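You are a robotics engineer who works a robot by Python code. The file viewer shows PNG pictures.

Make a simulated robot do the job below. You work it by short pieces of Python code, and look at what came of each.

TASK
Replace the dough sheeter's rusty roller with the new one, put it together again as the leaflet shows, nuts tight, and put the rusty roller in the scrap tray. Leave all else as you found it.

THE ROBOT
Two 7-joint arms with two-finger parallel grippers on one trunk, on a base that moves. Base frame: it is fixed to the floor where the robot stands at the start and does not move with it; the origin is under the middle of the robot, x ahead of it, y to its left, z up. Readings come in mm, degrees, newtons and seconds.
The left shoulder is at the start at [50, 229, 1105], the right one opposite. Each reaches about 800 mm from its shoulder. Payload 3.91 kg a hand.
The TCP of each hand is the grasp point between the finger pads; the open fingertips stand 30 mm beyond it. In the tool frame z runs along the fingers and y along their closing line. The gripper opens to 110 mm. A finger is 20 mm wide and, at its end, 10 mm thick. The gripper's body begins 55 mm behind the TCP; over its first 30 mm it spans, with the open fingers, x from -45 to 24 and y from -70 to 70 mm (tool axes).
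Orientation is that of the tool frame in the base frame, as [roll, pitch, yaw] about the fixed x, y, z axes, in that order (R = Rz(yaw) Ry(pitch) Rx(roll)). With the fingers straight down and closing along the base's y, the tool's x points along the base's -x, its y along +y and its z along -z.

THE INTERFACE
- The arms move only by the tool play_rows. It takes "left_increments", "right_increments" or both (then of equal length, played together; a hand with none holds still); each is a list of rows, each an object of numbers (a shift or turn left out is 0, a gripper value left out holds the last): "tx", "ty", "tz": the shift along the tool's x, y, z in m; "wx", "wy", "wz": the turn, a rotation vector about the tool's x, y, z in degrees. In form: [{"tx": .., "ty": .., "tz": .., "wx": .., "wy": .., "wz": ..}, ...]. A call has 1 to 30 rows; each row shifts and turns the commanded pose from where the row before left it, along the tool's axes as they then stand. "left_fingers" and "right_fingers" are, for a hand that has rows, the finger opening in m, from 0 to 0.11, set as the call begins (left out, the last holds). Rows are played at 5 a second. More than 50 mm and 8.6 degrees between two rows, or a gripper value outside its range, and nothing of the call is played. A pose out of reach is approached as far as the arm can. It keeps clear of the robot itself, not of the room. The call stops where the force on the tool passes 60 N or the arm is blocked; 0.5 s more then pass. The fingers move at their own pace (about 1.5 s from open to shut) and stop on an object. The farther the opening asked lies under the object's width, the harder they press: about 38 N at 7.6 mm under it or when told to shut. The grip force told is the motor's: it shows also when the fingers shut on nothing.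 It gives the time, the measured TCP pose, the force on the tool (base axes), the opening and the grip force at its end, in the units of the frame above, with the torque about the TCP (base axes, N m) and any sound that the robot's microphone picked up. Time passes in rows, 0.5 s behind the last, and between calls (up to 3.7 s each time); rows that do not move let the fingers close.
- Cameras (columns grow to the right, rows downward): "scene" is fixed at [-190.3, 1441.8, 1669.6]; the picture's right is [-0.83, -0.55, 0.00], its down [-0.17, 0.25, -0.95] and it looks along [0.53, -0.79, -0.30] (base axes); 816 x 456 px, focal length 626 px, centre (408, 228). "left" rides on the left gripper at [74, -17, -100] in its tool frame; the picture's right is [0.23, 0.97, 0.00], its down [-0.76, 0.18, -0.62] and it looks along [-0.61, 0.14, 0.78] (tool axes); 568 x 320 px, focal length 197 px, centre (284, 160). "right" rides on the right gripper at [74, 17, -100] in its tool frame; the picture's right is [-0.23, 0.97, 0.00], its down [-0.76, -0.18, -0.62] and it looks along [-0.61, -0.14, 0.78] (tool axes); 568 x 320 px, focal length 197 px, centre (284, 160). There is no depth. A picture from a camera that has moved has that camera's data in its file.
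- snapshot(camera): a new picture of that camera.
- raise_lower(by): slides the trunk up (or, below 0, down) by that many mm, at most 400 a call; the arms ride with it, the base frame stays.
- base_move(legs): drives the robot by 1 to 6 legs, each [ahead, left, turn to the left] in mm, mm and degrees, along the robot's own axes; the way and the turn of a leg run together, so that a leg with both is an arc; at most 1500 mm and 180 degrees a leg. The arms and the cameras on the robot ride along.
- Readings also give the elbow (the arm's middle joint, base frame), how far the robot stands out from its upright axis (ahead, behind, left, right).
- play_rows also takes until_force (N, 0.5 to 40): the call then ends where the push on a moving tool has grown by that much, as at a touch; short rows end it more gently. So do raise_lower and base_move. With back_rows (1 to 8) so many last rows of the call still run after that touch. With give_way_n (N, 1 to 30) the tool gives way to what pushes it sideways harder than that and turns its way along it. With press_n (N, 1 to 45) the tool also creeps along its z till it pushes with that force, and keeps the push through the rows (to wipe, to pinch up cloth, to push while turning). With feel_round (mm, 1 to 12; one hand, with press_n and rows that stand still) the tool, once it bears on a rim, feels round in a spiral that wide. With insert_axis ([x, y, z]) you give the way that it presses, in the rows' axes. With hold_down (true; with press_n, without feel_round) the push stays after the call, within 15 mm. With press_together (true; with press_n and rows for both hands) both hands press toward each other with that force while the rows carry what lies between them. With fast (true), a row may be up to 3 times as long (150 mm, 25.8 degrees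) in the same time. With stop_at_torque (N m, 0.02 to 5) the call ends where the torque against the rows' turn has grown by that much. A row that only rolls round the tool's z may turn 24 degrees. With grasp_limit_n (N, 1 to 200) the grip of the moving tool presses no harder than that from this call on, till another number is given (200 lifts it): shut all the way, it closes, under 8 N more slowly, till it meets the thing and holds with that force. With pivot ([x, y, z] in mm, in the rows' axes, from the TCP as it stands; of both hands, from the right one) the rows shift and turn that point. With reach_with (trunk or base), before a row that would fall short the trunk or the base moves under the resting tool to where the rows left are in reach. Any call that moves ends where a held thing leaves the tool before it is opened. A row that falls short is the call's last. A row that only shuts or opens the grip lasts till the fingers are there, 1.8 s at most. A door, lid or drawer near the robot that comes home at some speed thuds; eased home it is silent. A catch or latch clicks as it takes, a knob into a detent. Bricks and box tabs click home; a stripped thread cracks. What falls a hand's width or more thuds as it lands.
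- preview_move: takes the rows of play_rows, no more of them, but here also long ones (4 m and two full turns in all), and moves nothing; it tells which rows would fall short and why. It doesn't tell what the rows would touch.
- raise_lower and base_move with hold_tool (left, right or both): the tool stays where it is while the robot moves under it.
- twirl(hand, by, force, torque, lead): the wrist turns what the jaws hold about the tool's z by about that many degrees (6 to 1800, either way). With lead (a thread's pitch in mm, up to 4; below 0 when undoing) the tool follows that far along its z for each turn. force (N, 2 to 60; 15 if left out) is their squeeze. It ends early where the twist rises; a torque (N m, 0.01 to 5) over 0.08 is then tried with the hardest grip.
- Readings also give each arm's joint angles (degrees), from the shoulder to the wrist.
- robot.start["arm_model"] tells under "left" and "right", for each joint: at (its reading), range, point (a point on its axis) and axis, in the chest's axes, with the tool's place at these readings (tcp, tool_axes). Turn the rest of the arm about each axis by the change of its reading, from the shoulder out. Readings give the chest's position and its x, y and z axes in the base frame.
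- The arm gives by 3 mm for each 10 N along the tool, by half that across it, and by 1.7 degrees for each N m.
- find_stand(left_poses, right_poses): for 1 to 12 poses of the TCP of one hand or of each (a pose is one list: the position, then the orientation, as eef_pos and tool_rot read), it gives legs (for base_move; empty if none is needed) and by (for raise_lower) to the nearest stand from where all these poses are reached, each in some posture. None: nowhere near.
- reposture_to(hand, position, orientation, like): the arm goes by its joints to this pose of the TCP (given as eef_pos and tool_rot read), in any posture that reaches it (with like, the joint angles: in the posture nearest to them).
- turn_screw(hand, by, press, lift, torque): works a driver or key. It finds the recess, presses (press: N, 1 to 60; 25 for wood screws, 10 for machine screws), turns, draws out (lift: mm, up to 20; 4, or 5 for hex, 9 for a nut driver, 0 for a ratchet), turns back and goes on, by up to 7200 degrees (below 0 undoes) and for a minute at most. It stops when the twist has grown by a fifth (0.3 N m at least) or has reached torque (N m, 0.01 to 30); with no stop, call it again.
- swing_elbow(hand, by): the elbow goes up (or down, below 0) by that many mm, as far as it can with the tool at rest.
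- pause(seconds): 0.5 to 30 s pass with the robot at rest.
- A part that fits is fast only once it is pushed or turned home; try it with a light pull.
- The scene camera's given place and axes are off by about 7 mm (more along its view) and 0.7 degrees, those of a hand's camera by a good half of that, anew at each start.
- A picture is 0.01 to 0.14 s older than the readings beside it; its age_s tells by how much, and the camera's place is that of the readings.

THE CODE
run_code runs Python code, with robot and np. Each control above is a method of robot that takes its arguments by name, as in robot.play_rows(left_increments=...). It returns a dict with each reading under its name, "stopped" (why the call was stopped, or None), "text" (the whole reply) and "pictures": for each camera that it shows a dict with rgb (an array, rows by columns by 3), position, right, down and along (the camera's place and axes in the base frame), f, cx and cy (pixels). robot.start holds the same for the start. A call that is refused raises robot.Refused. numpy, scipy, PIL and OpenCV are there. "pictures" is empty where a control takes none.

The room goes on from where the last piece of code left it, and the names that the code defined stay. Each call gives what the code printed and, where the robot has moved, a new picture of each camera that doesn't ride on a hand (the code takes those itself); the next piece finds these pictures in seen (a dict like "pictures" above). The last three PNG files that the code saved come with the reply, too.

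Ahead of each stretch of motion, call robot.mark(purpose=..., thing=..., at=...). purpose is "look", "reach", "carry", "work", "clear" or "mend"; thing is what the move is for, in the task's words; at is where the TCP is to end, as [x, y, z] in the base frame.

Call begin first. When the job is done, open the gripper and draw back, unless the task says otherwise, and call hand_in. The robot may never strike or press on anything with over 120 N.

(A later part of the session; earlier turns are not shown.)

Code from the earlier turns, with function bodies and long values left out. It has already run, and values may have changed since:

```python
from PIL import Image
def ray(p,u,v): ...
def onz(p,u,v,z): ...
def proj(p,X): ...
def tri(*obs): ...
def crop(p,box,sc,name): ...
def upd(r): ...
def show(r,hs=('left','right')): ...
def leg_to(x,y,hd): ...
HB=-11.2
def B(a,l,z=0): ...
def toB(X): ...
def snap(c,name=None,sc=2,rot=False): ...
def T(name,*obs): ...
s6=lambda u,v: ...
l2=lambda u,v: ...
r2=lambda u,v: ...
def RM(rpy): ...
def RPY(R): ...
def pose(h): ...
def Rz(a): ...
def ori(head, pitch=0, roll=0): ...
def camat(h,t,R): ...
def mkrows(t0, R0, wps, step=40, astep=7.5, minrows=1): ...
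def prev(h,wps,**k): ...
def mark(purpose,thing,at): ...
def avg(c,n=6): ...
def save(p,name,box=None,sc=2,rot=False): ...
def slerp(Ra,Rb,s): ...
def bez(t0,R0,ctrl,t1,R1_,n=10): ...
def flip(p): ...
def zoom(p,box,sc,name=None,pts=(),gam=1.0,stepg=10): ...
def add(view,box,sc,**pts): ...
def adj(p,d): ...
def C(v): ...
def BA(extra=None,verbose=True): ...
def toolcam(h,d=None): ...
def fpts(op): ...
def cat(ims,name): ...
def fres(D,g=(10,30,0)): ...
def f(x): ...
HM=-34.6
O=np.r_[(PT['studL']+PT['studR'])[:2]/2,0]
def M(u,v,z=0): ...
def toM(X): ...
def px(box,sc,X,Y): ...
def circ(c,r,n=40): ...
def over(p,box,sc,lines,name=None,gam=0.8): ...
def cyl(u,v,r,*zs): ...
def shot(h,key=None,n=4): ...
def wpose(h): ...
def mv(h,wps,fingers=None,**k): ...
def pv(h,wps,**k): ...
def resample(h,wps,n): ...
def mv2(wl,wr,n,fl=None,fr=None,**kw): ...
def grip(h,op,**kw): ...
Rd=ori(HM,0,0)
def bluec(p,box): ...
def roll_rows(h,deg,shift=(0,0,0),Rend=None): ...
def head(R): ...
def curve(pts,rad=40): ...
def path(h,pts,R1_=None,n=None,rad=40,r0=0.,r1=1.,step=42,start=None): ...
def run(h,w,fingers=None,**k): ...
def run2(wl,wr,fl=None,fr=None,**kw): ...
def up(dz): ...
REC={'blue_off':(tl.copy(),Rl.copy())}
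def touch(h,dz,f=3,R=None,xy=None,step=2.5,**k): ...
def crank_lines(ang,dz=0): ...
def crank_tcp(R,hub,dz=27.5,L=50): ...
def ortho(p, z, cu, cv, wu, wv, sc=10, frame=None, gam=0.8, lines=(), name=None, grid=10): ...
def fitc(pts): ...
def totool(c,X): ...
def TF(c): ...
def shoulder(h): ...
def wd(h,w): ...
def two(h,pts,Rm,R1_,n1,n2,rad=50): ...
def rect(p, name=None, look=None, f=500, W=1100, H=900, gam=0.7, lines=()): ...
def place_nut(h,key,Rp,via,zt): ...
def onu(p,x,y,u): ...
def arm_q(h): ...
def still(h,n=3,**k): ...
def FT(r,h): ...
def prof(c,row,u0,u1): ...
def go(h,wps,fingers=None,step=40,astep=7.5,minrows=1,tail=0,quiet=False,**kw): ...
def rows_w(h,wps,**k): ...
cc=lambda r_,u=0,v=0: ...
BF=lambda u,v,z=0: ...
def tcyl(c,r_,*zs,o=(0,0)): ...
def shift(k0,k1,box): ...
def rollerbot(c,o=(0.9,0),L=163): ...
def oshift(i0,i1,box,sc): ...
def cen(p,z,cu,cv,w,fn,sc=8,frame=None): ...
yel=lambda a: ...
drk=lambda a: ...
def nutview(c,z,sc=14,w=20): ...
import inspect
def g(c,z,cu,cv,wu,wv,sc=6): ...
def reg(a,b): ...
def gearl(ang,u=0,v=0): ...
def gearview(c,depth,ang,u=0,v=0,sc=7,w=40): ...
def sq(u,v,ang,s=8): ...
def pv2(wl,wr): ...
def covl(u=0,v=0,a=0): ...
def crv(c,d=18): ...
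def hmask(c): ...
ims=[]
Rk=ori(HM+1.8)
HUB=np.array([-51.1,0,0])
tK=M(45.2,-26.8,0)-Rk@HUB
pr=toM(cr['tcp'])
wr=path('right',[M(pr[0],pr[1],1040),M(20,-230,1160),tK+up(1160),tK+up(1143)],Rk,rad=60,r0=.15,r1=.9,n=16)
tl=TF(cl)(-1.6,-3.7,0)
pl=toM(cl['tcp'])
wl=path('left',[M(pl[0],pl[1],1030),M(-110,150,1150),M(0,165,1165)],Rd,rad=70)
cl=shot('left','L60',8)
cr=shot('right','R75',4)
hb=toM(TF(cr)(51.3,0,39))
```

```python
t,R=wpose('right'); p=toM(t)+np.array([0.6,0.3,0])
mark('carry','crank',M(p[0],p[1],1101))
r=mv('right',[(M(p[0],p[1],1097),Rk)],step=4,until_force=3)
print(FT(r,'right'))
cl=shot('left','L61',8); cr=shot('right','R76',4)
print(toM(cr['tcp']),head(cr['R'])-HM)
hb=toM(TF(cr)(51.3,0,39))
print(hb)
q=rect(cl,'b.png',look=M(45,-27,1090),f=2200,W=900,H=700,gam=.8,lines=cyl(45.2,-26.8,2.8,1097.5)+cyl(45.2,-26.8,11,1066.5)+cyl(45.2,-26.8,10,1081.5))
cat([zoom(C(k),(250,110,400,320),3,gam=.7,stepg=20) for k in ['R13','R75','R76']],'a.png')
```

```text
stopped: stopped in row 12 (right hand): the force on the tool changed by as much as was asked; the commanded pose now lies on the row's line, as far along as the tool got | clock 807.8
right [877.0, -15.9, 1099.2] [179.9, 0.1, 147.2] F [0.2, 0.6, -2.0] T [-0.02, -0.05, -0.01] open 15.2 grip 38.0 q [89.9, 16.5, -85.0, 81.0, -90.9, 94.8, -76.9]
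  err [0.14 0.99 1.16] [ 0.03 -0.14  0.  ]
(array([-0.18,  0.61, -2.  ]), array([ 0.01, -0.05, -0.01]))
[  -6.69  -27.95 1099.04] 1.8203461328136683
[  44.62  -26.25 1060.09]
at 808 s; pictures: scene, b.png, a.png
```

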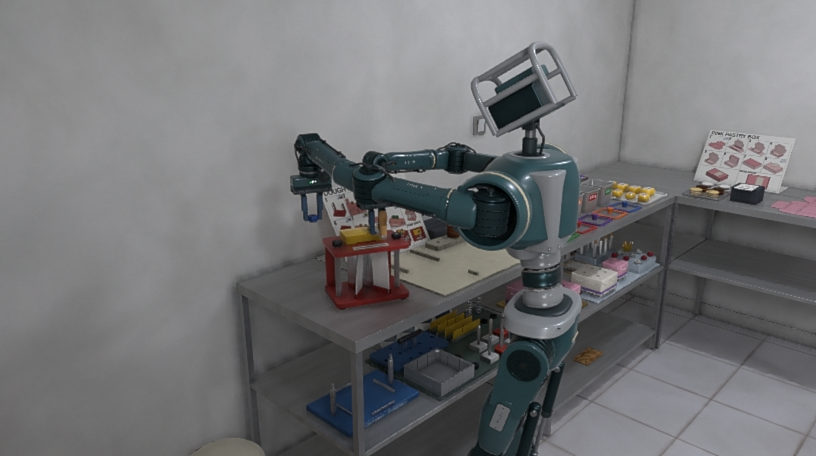

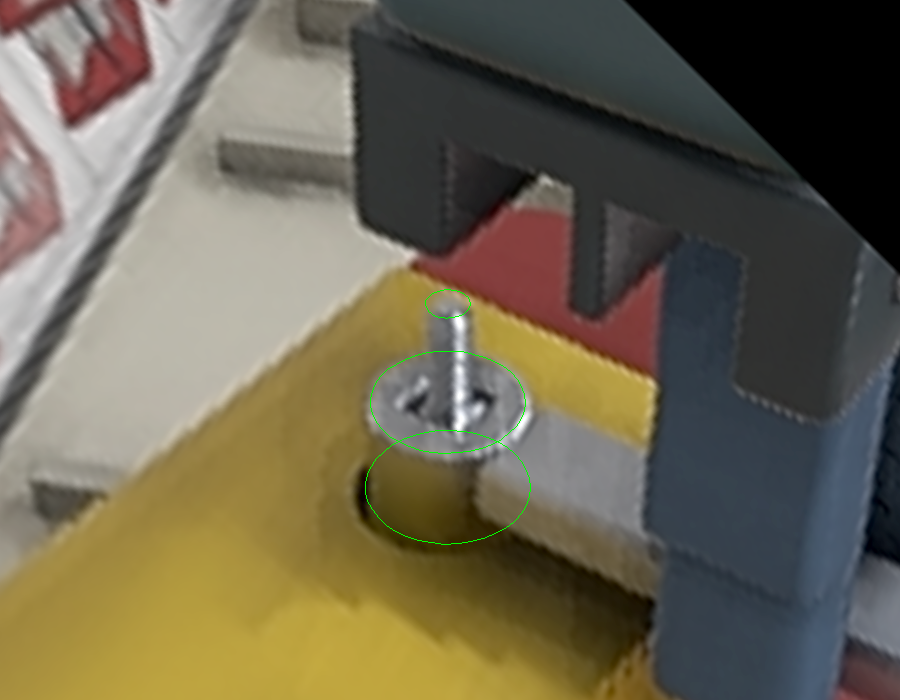

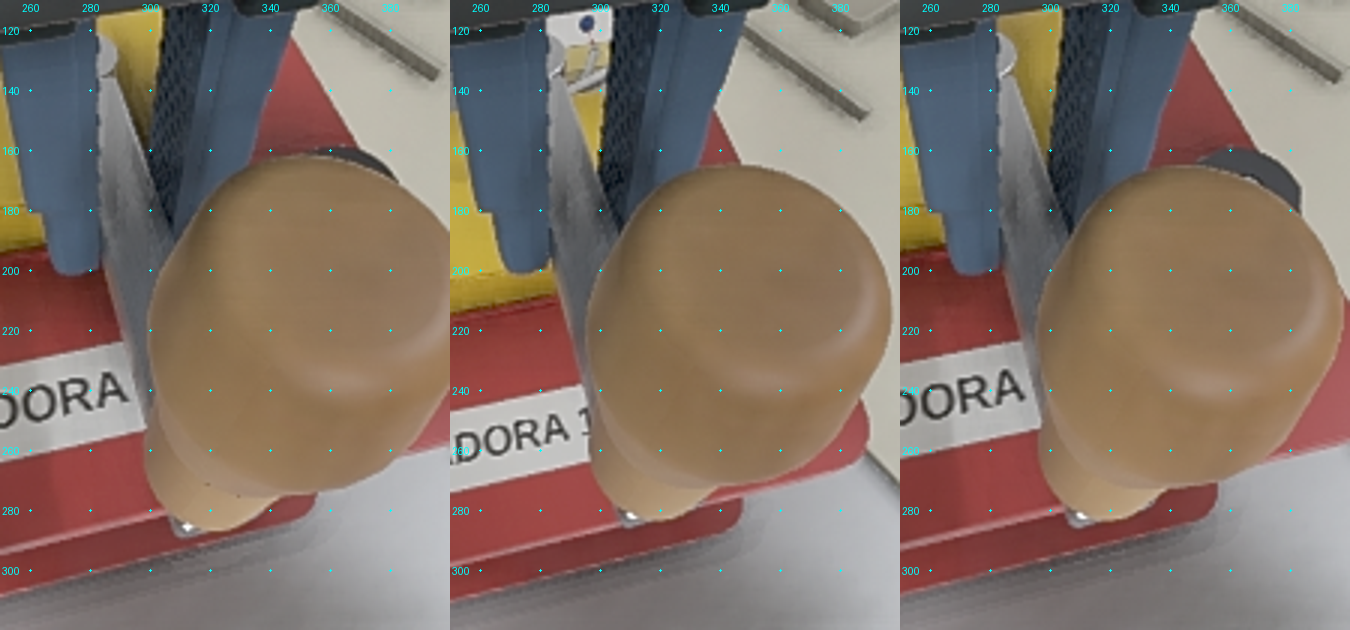

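```python
def gpts(op,h='right'):
    P=[]
    for s in(1,-1):
        for z in np.arange(-55,31,5):
            th=10 if z>5 else 16
            for x in(-10,0,10):
                for y in(op/2,op/2+th): P.append((x,s*y,z))
    for z in(-55,-70,-85,-110):
        for x in np.linspace(-45,24,5):
            for y in np.linspace(-72,72,13): P.append((x,y,z))
    cy=17 if h=='right' else -17
    for dx in(-22,0,22):
        for dy in(-24,0,24):
            for dz in(-35,-12,10): P.append((74+dx,cy+dy,-100+dz))
    return np.array(P,float)
def dcyl(X,u,v,r,z0,z1):
    dr=np.hypot(X[:,0]-u,X[:,1]-v)-r; dz=np.maximum(z0-X[:,2],X[:,2]-z1)
    return np.where((dr>0)&(dz>0),np.hypot(dr,dz),np.maximum(dr,dz)).min()
def dbox(X,lo,hi):
    d=np.maximum(np.array(lo)-X,X-np.array(hi)); return np.where((d>0).any(1),np.linalg.norm(np.maximum(d,0),axis=1),d.max(1)).min()
def clear(t,R,op,h='right'):
    X=(t+gpts(op,h)@R.T-O)@Rz(HM)
    return [round(x) for x in(dcyl(X,-62,-30,14.5,1114,1155),dcyl(X,-62,-30,10,1078,1116),dbox(X,(-69,-38,1068),(45,-19,1082)),dbox(X,(-62,-117,1030),(100,117,1043)),dcyl(X,0,-94.7,15,1042,1062),dbox(X,(9,-63,1042),(81,63,1067)))]
hd=toM(TF(cr)(51.3-106.3,0,0)); print(hd)
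Rh=ori(HB+15,75); tH=M(-61.5,-30.1,1101)-15*Rh[:,2]; tP=tH-58*Rh[:,2]
pr=toM(cr['tcp'])
wr=path('right',[M(pr[0],pr[1],1140),M(-25,-105,1150),M(-105,-110,1135),tP],Rh,rad=35,r0=.12,r1=.95,n=13)
for t,R in wr: print(np.round(toM(t)),clear(t,R,42))
print(wd('right',wr),clear(tH,Rh,42))
pv('right',wr+[(tH,Rh)],step=49.5,astep=8.5)
```

```text
[ -61.66  -29.7  1098.99]
[  -7.  -28. 1109.] [19, 40, 11, 36, 27, 13]
[  -7.  -29. 1127.] [29, 39, 18, 53, 40, 30]
[ -10.  -42. 1139.] [23, 34, 27, 63, 46, 43]
[ -14.  -59. 1144.] [15, 30, 32, 67, 48, 50]
[ -18.  -76. 1146.] [12, 30, 36, 69, 50, 58]
[ -27.  -92. 1147.] [18, 32, 43, 70, 52, 63]
[ -41. -103. 1146.] [24, 32, 48, 71, 55, 72]
[ -58. -107. 1144.] [25, 31, 49, 70, 59, 82]
[ -76. -108. 1140.] [22, 30, 48, 69, 64, 92]
[ -93. -106. 1136.] [25, 33, 50, 67, 70, 99]
[-107.  -98. 1130.] [30, 37, 51, 65, 74, 101]
[-114.  -83. 1124.] [28, 34, 46, 63, 74, 96]
[-117.  -74. 1120.] [29, 34, 44, 61, 75, 95]
[490, 483, 455, 421, 386, 351, 319, 296, 280, 271, 274, 287, 296] [7, 11, 6, 44, 50, 47]
15 rows: every row is in reach
at 808 s; pictures: scene
```

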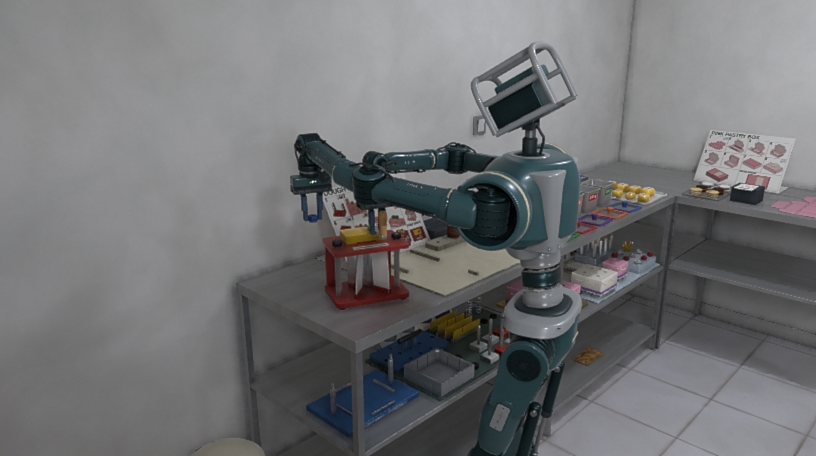

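```python
wr=path('right',[M(pr[0],pr[1],1140),M(-10,-110,1150),M(-105,-112,1135),tP],Rh,rad=35,r0=.16,r1=.98,n=13)
print(min(min(clear(t,R,44)) for t,R in wr[1:]))
mark('reach','crank handle',tH)
r=grip('right',30)
r=run('right',wr,44)
cl=shot('left','L62',8); cr=shot('right','R77',6)
print(toM(cr['tcp']),head(cr['R'])-HM)
over(cr,(150,40,450,320),3,crank_lines(1.8),'a.png')
q=rect(cl,'b.png',look=M(-10,-27,1100),f=1400,W=1000,H=700,gam=.8,lines=crank_lines(1.8))
```

```text
20
stopped: None | clock 808.3
right [877.1, -15.9, 1099.2] [179.9, -0.1, 147.1] F [-1.3, 0.4, -0.1] T [0.03, -0.01, 0.02] open 30.5 grip 0.1 q [89.9, 16.5, -85.0, 81.0, -90.9, 94.8, -76.9]
stopped: None | clock 811.4
right [760.9, 8.4, 1122.1] [-179.6, 75.4, -175.6] F [0.7, -0.8, 0.0] T [0.02, -0.01, 0.0] open 44.1 grip 0.1 q [115.8, -9.5, -125.2, 129.9, -139.8, 106.8, -31.5]
  err [ 0.59 -0.38  2.05] [-0.07 -0.41  0.21]
[-115.24  -73.76 1122.01] 38.92064457877346
at 811 s; pictures: scene, a.png, b.png
```

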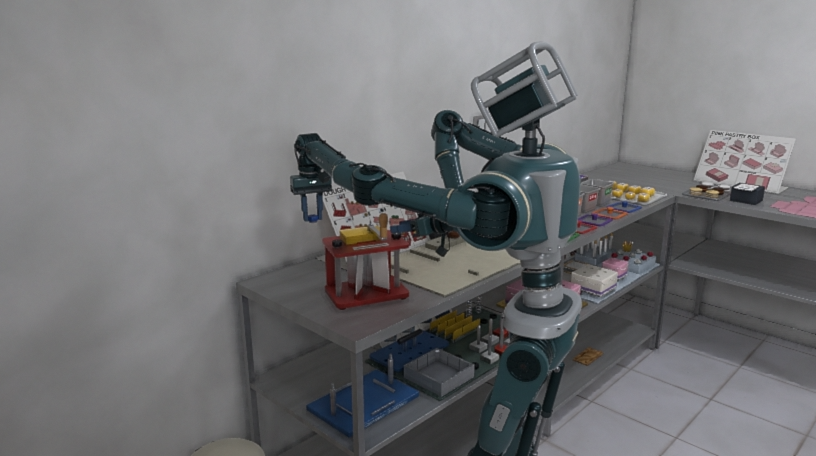

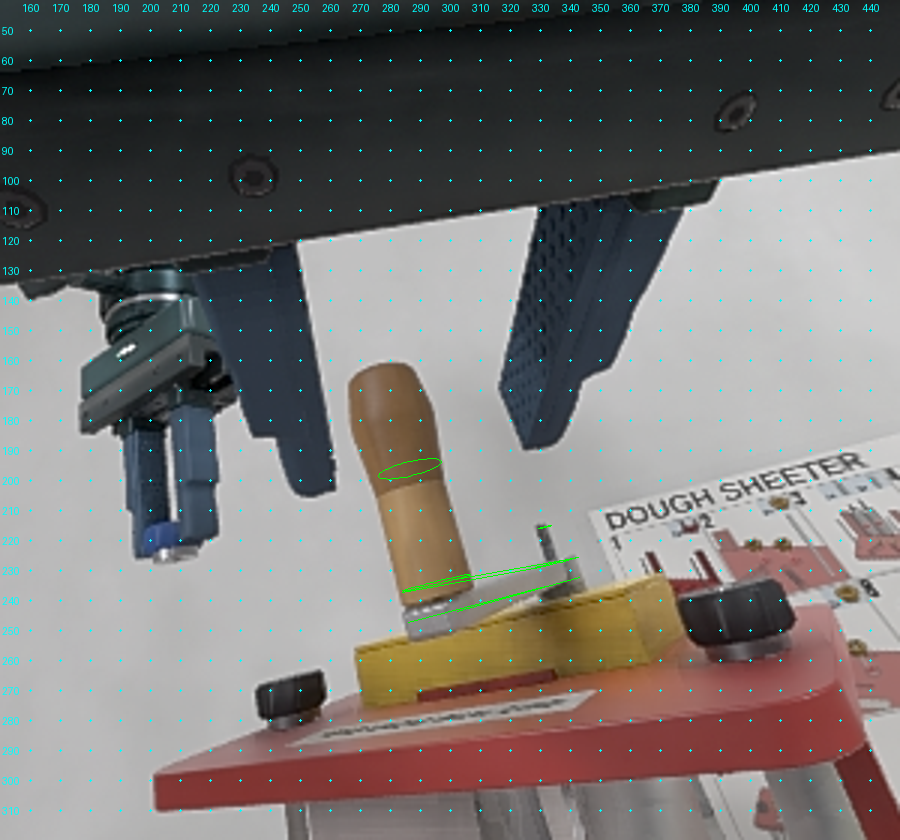

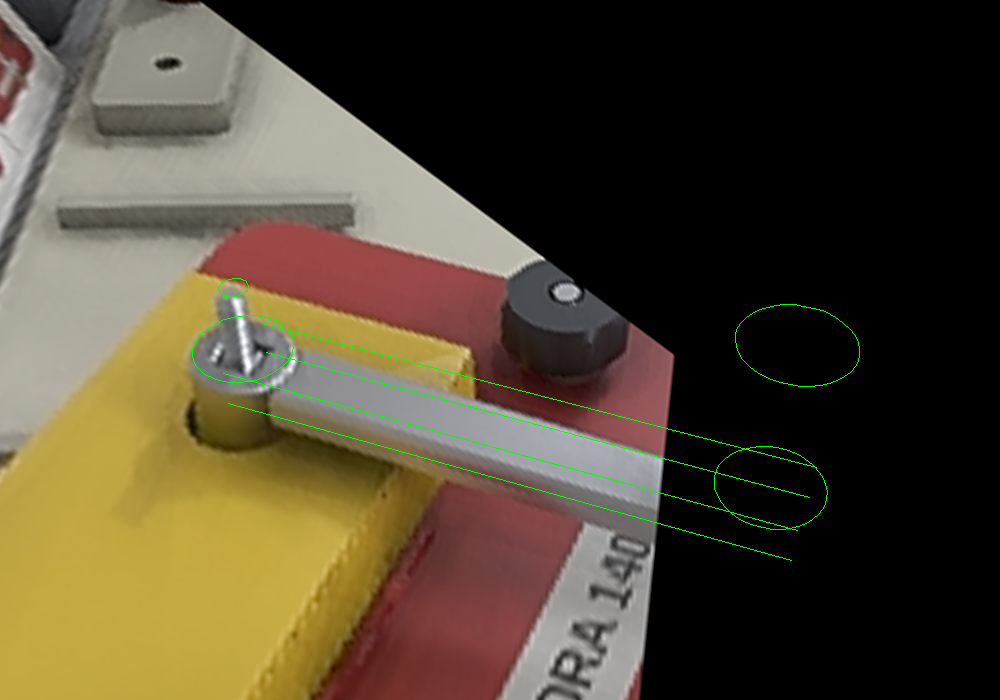

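```python
tH=M(-62.5,-29.8,1099.5)-15*Rh[:,2]
wl=path('left',[M(46.2,-26.5,1160),M(46.2,-26.5,1142)],Rd,rad=30,n=8)
wr=path('right',[tH],Rh,n=6)
print([np.round(toM(t)) for t,R in wl],wd('left',wl))
if pv2(wl,wr):
    mark('carry','blue nut',M(46,-26.5,1142))
    r=run2(wl,wr)
    cl=shot('left','L63',8); cr=shot('right','R78',6)
    print(toM(cl['tcp']),toM(cr['tcp']))
    over(cr,(200,90,420,320),4,crank_lines(1.8),'a.png')
    over(cl,(200,130,380,320),5,crank_lines(1.8),'b.png')
    cat([nutview(cl,cl['tcp'][2]-16.5)],'c.png')
```

```text
[array([   2.,  150., 1164.]), array([   9.,  122., 1164.]), array([  16.,   93., 1163.]), array([  24.,   64., 1162.]), array([  31.,   35., 1161.]), array([  38.,    6., 1161.]), array([  45.,  -22., 1157.]), array([  46.,  -27., 1142.])] [594, 588, 584, 581, 579, 579, 580, 579]
every row is in reach
stopped: None | clock 813.4
left [921.3, -45.7, 1143.2] [-180.0, 0.3, 145.5] F [0.2, -0.7, -0.6] T [-0.06, 0.01, -0.02] open 30.1 grip 17.7 q [91.9, -9.2, -75.5, 46.0, 81.4, -101.2, 14.3]
right [812.7, 13.1, 1102.4] [-179.9, 74.8, -176.3] F [0.0, -0.6, 0.4] T [0.03, 0.01, -0.02] open 44.1 grip 0.1 q [115.0, -6.9, -130.7, 121.9, -144.8, 97.0, -34.6]
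[  44.62  -27.64 1144.07] [ -75.35  -40.08 1102.51]
at 813 s; pictures: scene, a.png, b.png, c.png
```

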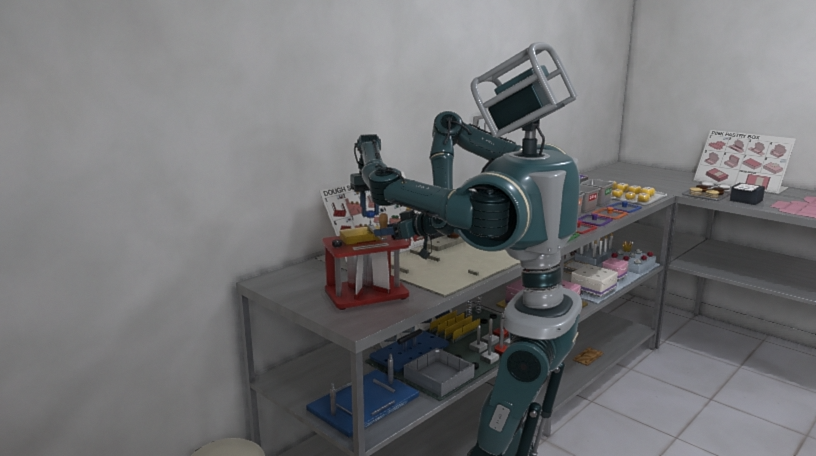

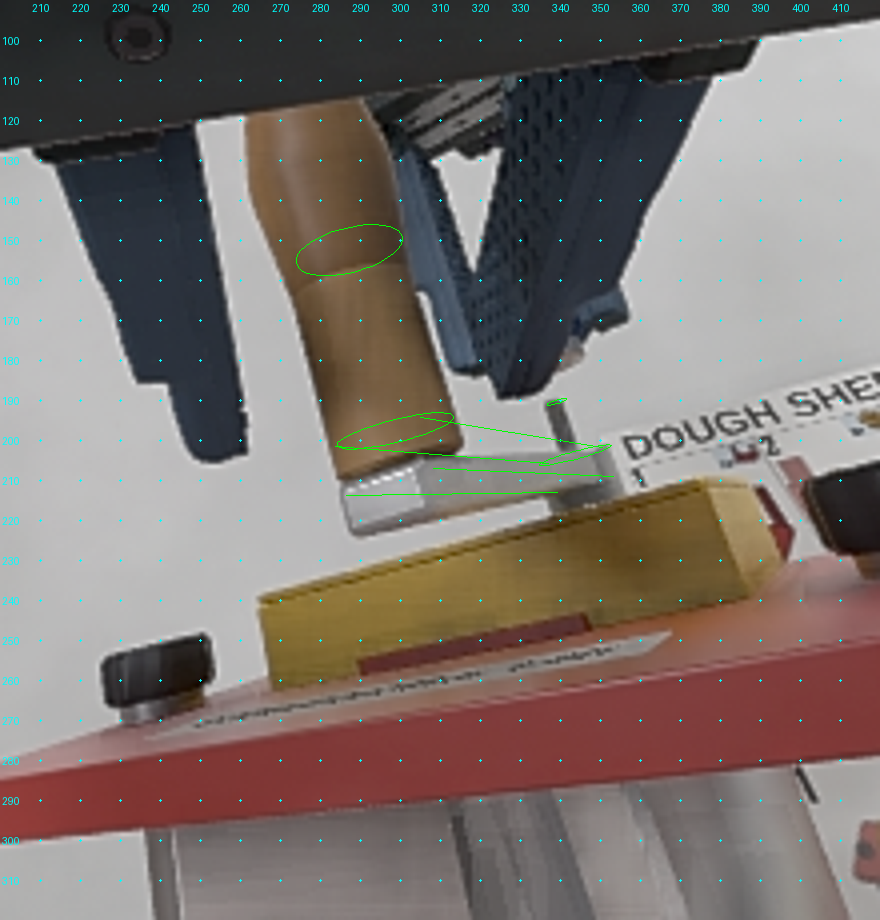

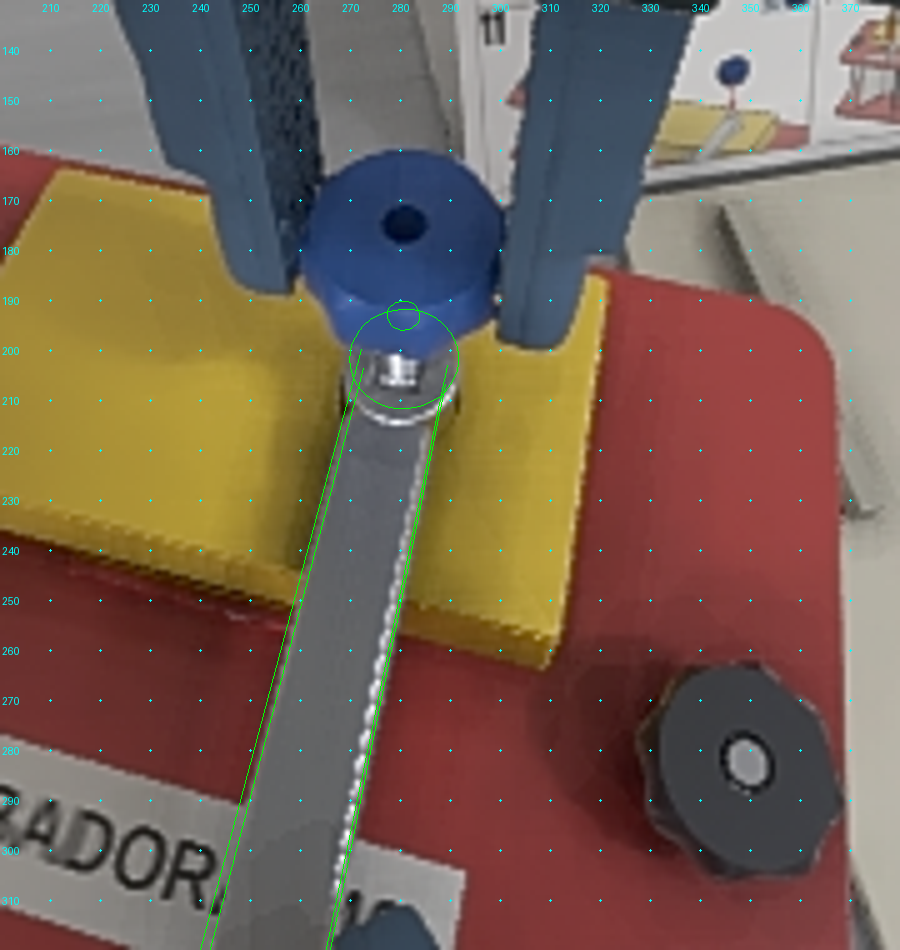

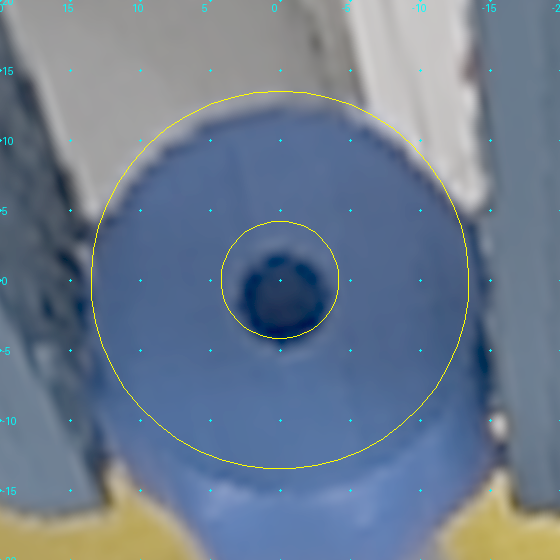

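```python
mark('reach','crank handle',tH)
r=grip('right',0,grasp_limit_n=6)
cl=shot('left','L64',8); cr=shot('right','R79',8)
print(toM(cl['tcp']),toM(cr['tcp']))
nb=toM(TF(cl)(-1.2,-0.3,35.5)); print(nb)
q=rect(cr,'a.png',look=M(45,-27,1102),f=3000,W=800,H=700,gam=.8,lines=cyl(45.2,-26.8,2.8,1097.5,1082)+cyl(nb[0],nb[1],9,nb[2]))
cat([ortho(cl,1081,45,-27,14,14,sc=16,grid=5,lines=[cc(10,45.2,-26.8),cc(2.8,45.2,-26.8)]),ortho(cl,1061,0,-95,14,14,sc=16,grid=5,lines=[cc(3.5,0,-94.7)])],'b.png')
```

```text
stopped: None | clock 815.9
right [812.7, 12.8, 1102.1] [-179.3, 74.8, -175.6] F [0.3, -1.3, -1.4] T [-0.1, -0.01, -0.05] open 21.3 grip 8.0 q [115.0, -7.0, -130.8, 121.9, -144.7, 97.0, -34.7]
[  45.52  -28.39 1143.14] [ -75.09  -40.32 1102.27]
[  44.23  -28.63 1107.65]
at 816 s; pictures: scene, a.png, b.png
```

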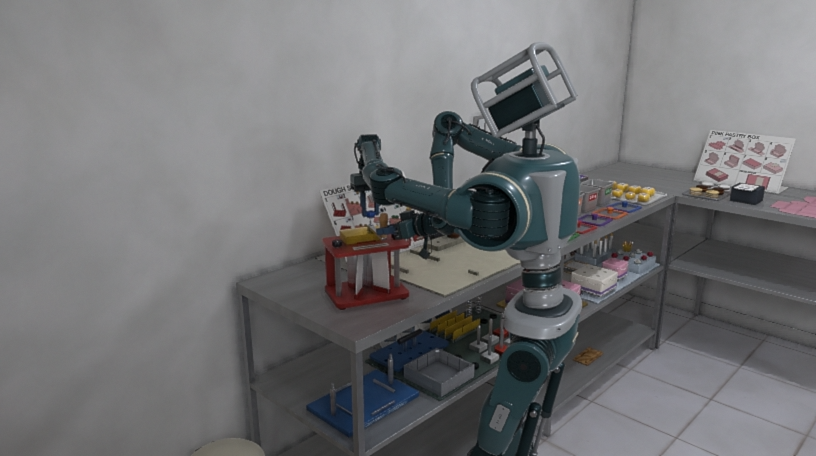

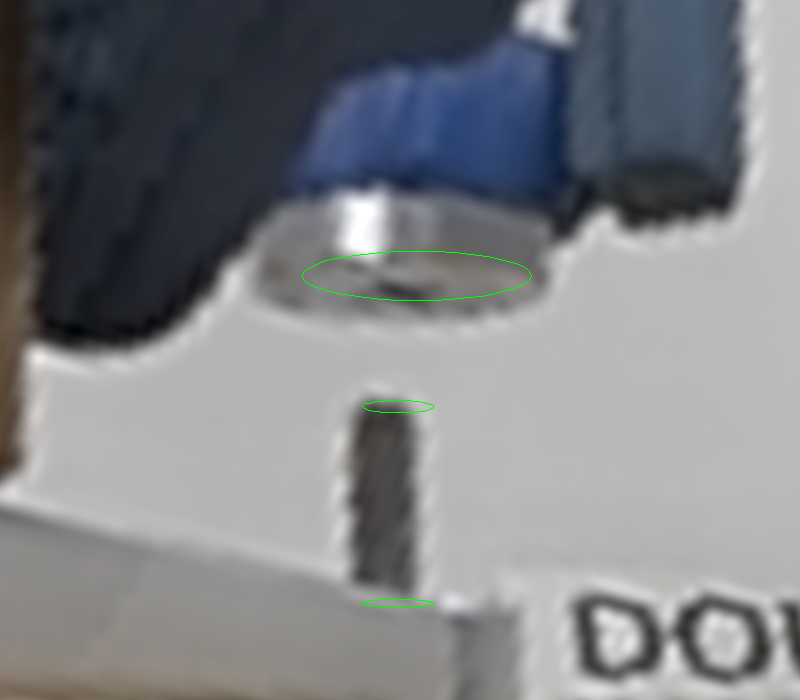

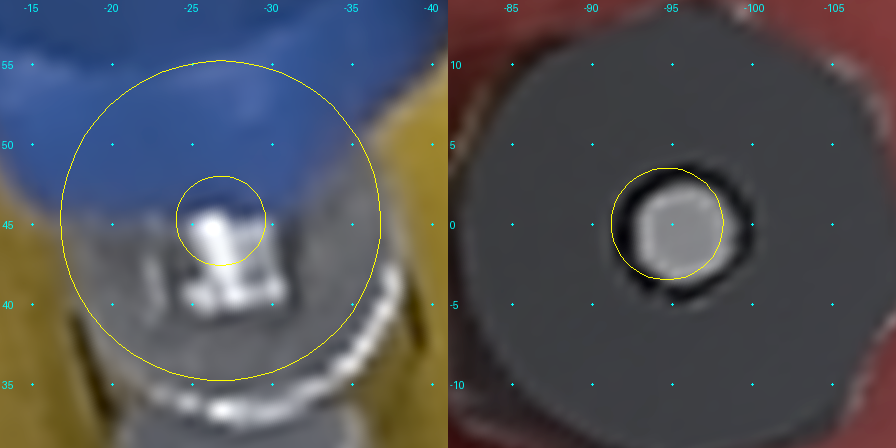

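```python
t,R=wpose('left'); p=toM(t)+np.array([0.2,1.5,0])
mark('carry','blue nut',M(p[0],p[1],1123))
r=mv('left',[(M(p[0],p[1],1137),Rd),(M(p[0],p[1],1118),Rd)],step=3.5,until_force=3)
print(FT(r,'left'))
cl=shot('left','L65',8); cr=shot('right','R80',8)
print(toM(cl['tcp']))
nb=toM(TF(cl)(-1.2,-0.3,35.5)); print(nb)
q=rect(cr,'a.png',look=M(45,-27,1095),f=3000,W=800,H=700,gam=.8,lines=cyl(45.2,-26.8,2.8,1097.5,1082))
cat([nutview(cl,cl['tcp'][2]-16.5)],'c.png')
```

```text
stopped: stopped in row 8 (left hand): the force on the tool changed by as much as was asked; the commanded pose now lies on the row's line, as far along as the tool got | clock 818.1
left [919.9, -44.1, 1121.5] [-179.9, 0.2, 145.1] F [-0.2, 0.3, 1.1] T [0.01, 0.05, -0.01] open 30.1 grip 17.4 q [89.5, -8.5, -76.2, 47.3, 80.1, -99.6, 14.2]
  err [-2.72  0.58  3.74] [-0.2  -0.11 -0.3 ]
(array([-0.33,  0.13,  1.1 ]), array([-0.02,  0.05, -0.01]))
[  45.16  -26.22 1122.08]
[  44.16  -26.59 1086.58]
at 818 s; pictures: scene, a.png, c.png
```

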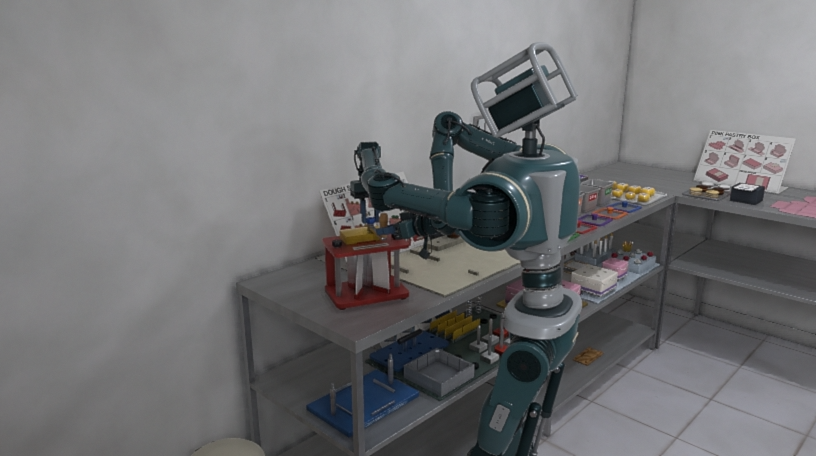

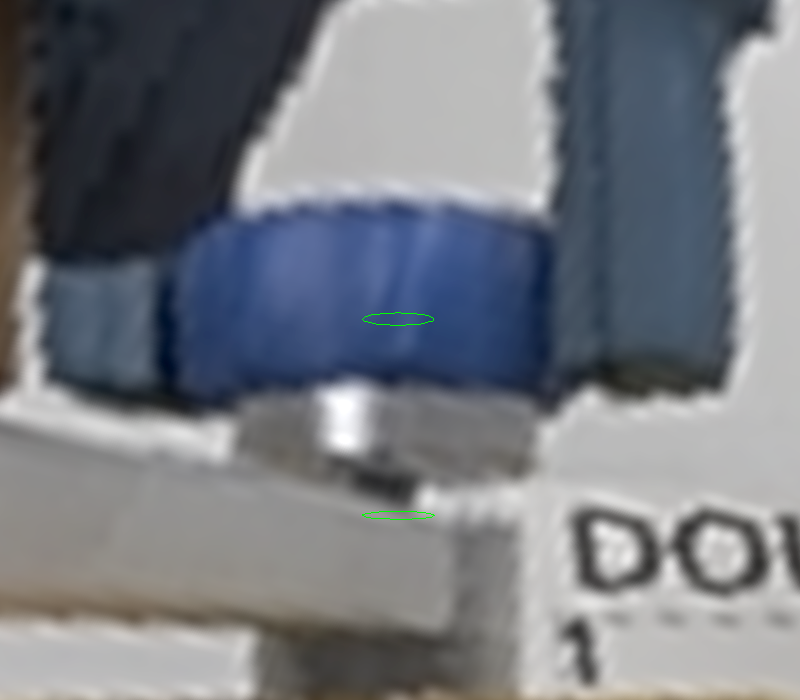

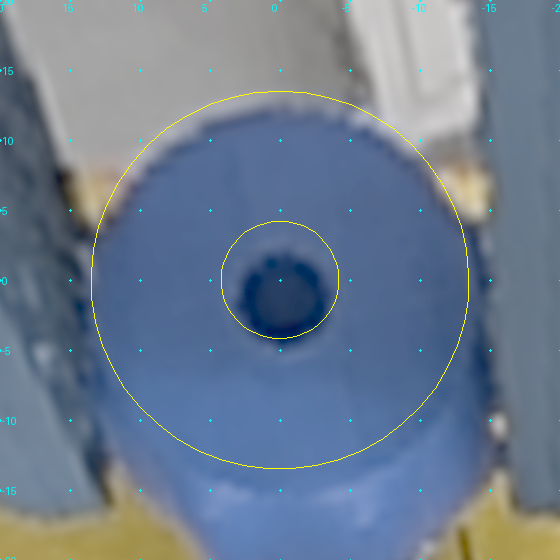

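```python
mark('work','blue nut',M(45.2,-26.8,1117))
r=upd(robot.twirl(hand='left',by=1800,force=20,torque=1.0,lead=1.25))
print(r['text'][-150:]); show(r); print(r['left_elbow'],r['right_mean force'])
cl=shot('left','L66',8); cr=shot('right','R81',8)
print(toM(cl['tcp']),toM(cr['tcp']))
q=rect(cr,'a.png',look=M(45,-27,1095),f=3000,W=800,H=700,gam=.8,lines=cyl(45.2,-26.8,2.8,1097.5,1082))
cat([nutview(cl,cl['tcp'][2]-16.5)],'c.png')
```

```text
chest position: [376.7, -29.8, 1262.8]
chest axes: [[0.9949, 0.1012, 0.0], [-0.1012, 0.9949, 0.0], [0.0, 0.0, 1.0]]
fingers rolled: 1060.0
strokes: 7
stopped: None | clock 882.1
left [919.0, -43.4, 1119.7] [179.9, -0.2, -14.9] F [0.1, -0.8, 0.0] T [0.02, 0.01, 0.0] open 47.0 grip 0.0 q [84.8, -9.8, -66.4, 48.0, 69.1, -104.1, -146.7]
right [812.8, 13.0, 1102.1] [-179.6, 74.7, -176.0] F [-0.7, -0.1, 0.5] T [-0.02, 0.02, -0.03] open 21.2 grip 7.2 q [115.0, -6.9, -130.8, 121.9, -144.8, 97.0, -34.6]
[710.6, 160.2, 1245.0] [0.09, 0.16, -0.16]
[  44.01  -26.15 1120.4 ] [ -75.13  -40.18 1102.25]
at 882 s; pictures: scene, a.png, c.png
```

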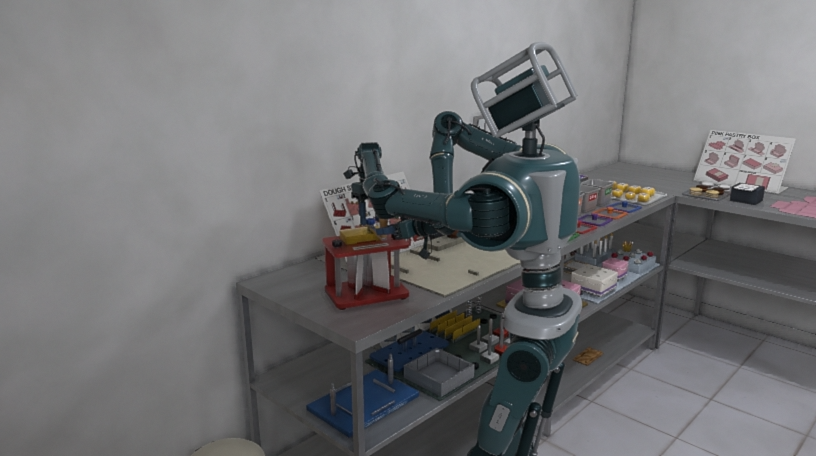

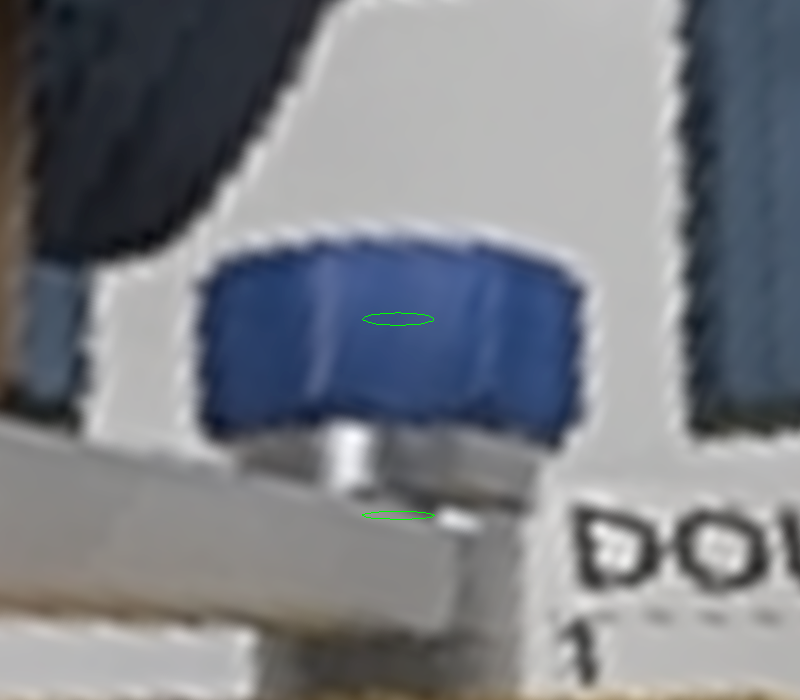

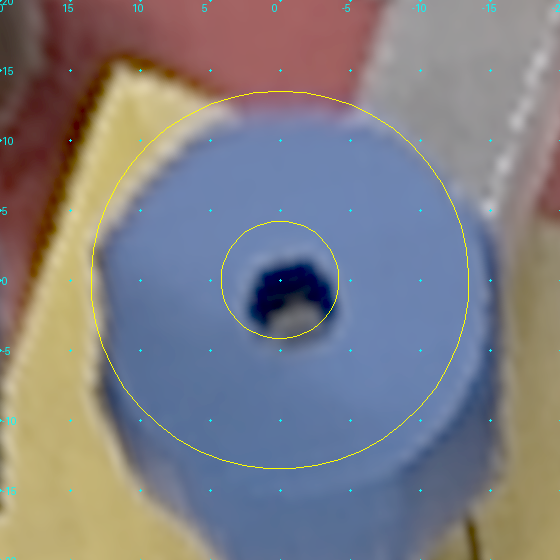

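```python
r=upd(robot.twirl(hand='left',by=900,force=20,torque=1.0,lead=1.0))
print(r['text'][-150:]); show(r); print(r['left_elbow'],r['right_mean force'])
cl=shot('left','L67',8); cr=shot('right','R82',8)
print(toM(cl['tcp']),toM(cr['tcp']))
q=rect(cr,'a.png',look=M(45,-27,1095),f=3000,W=800,H=700,gam=.8,lines=cyl(45.2,-26.8,2.8,1097.5,1082))
over(cr,(200,90,420,320),4,crank_lines(1.8),'b.png')
cat([nutview(cl,1101)],'c.png')
```

```text
-0.1012, 0.9949, -0.0001], [-0.0002, 0.0001, 1.0]]
fingers rolled: 610.0
strokes: 6
stopped: it turns too hard, or the strokes slip, at about 0.90 N m
stopped: it turns too hard, or the strokes slip, at about 0.90 N m | clock 944.2
left [919.0, -42.7, 1120.1] [179.9, -0.5, 57.5] F [0.3, 0.6, -0.2] T [0.03, -0.02, 0.0] open 47.2 grip 0.0 q [81.9, -11.2, -60.0, 48.1, 61.4, -107.0, -75.6]
right [812.2, 13.4, 1102.7] [-179.8, 74.9, -175.9] F [0.0, 0.5, 3.0] T [-0.07, -0.06, 0.01] open 21.2 grip 6.4 q [115.0, -7.0, -130.8, 121.9, -144.9, 97.0, -34.5]
[706.9, 157.1, 1230.7] [-0.04, 0.73, 2.9]
[  42.94  -26.23 1119.71] [ -75.63  -40.4  1102.5 ]
at 944 s; pictures: scene, a.png, b.png, c.png
```

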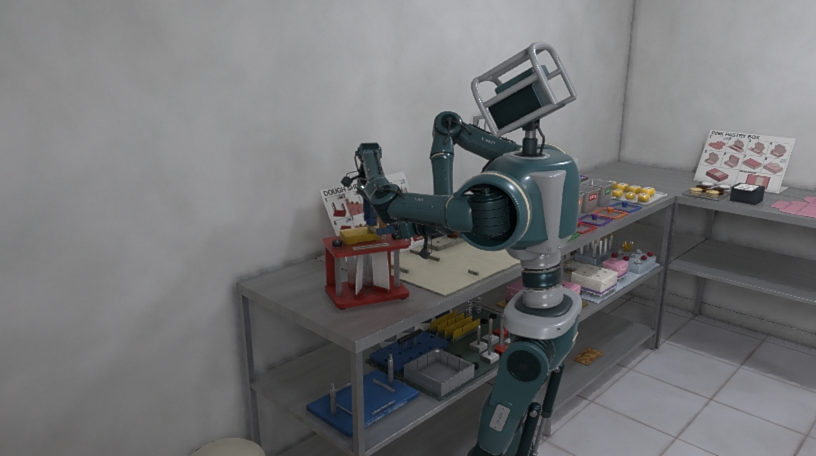

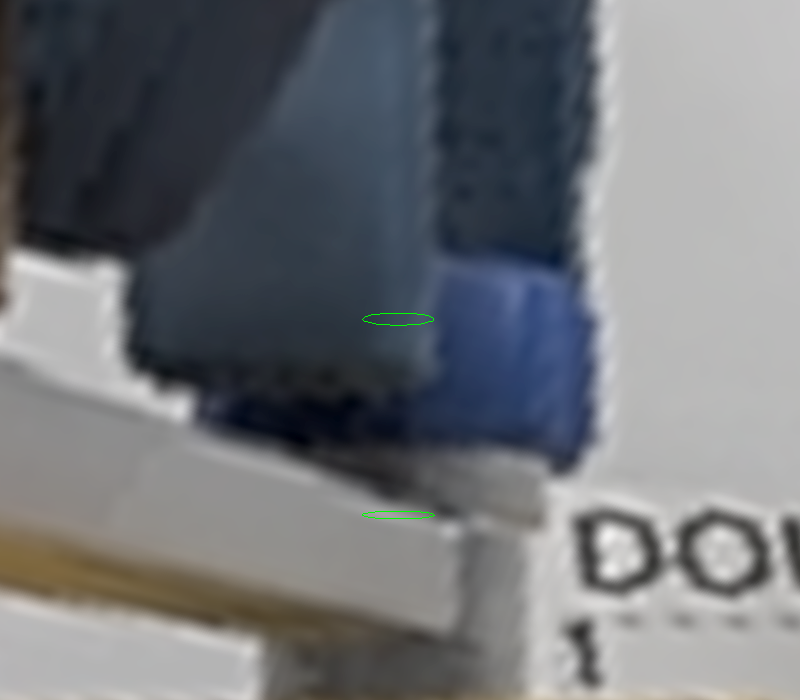

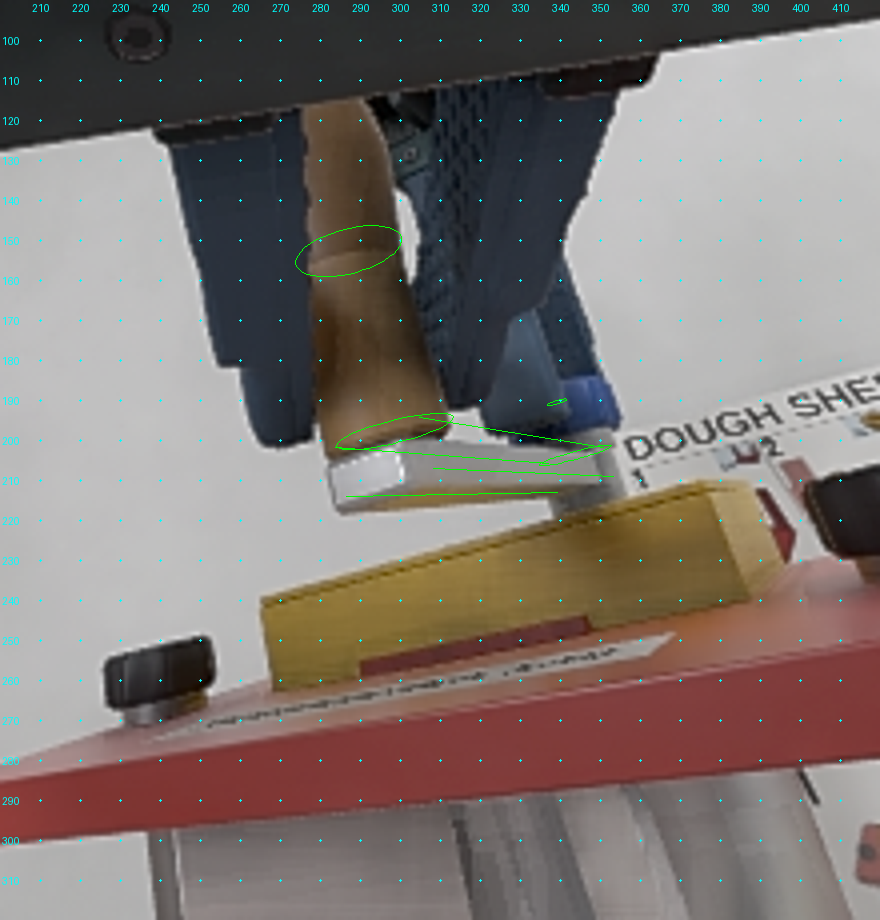

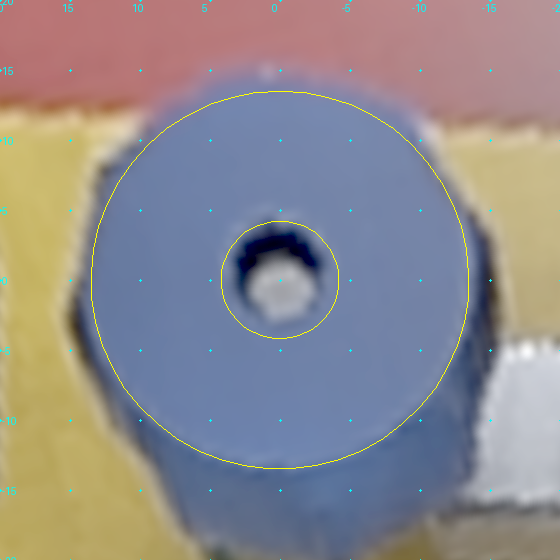

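```python
cat([nutview(C('L5'),1101),nutview(cl,1101)],'c.png')
ims=[Image.fromarray((255*(C(k)['rgb']/255.)**.7).astype(np.uint8)) for k in ['R18','R23','R33','R35','R34','R36','R70','L60']]
o=Image.new('RGB',(1136,1280))
for i,im in enumerate(ims): o.paste(im,((i%2)*568,(i//2)*320))
o.save('a.png')
for k in ['R18','R23','R33','R34','R35','R36','R37','R38','R39']:
    c=C(k); print(k,np.round(toB(c['position'])),np.round(toB(c['along']),2))
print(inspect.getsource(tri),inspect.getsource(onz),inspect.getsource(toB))
```

```text
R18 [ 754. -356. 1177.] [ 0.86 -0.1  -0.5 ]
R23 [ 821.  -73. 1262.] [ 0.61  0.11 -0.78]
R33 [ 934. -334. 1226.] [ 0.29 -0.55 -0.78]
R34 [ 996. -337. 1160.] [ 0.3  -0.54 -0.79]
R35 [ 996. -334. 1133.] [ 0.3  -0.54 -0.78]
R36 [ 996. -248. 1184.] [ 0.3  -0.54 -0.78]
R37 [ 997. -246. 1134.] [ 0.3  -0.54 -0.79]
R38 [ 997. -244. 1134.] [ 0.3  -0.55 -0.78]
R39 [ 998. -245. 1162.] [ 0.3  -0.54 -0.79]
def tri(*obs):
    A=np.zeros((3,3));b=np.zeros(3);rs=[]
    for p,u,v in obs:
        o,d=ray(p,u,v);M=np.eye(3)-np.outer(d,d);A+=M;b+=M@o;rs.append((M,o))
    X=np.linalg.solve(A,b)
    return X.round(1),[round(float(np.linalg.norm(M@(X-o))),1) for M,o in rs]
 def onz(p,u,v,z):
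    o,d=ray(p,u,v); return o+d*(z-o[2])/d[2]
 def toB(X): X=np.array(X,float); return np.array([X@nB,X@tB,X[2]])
at 944 s; pictures: c.png, a.png
```

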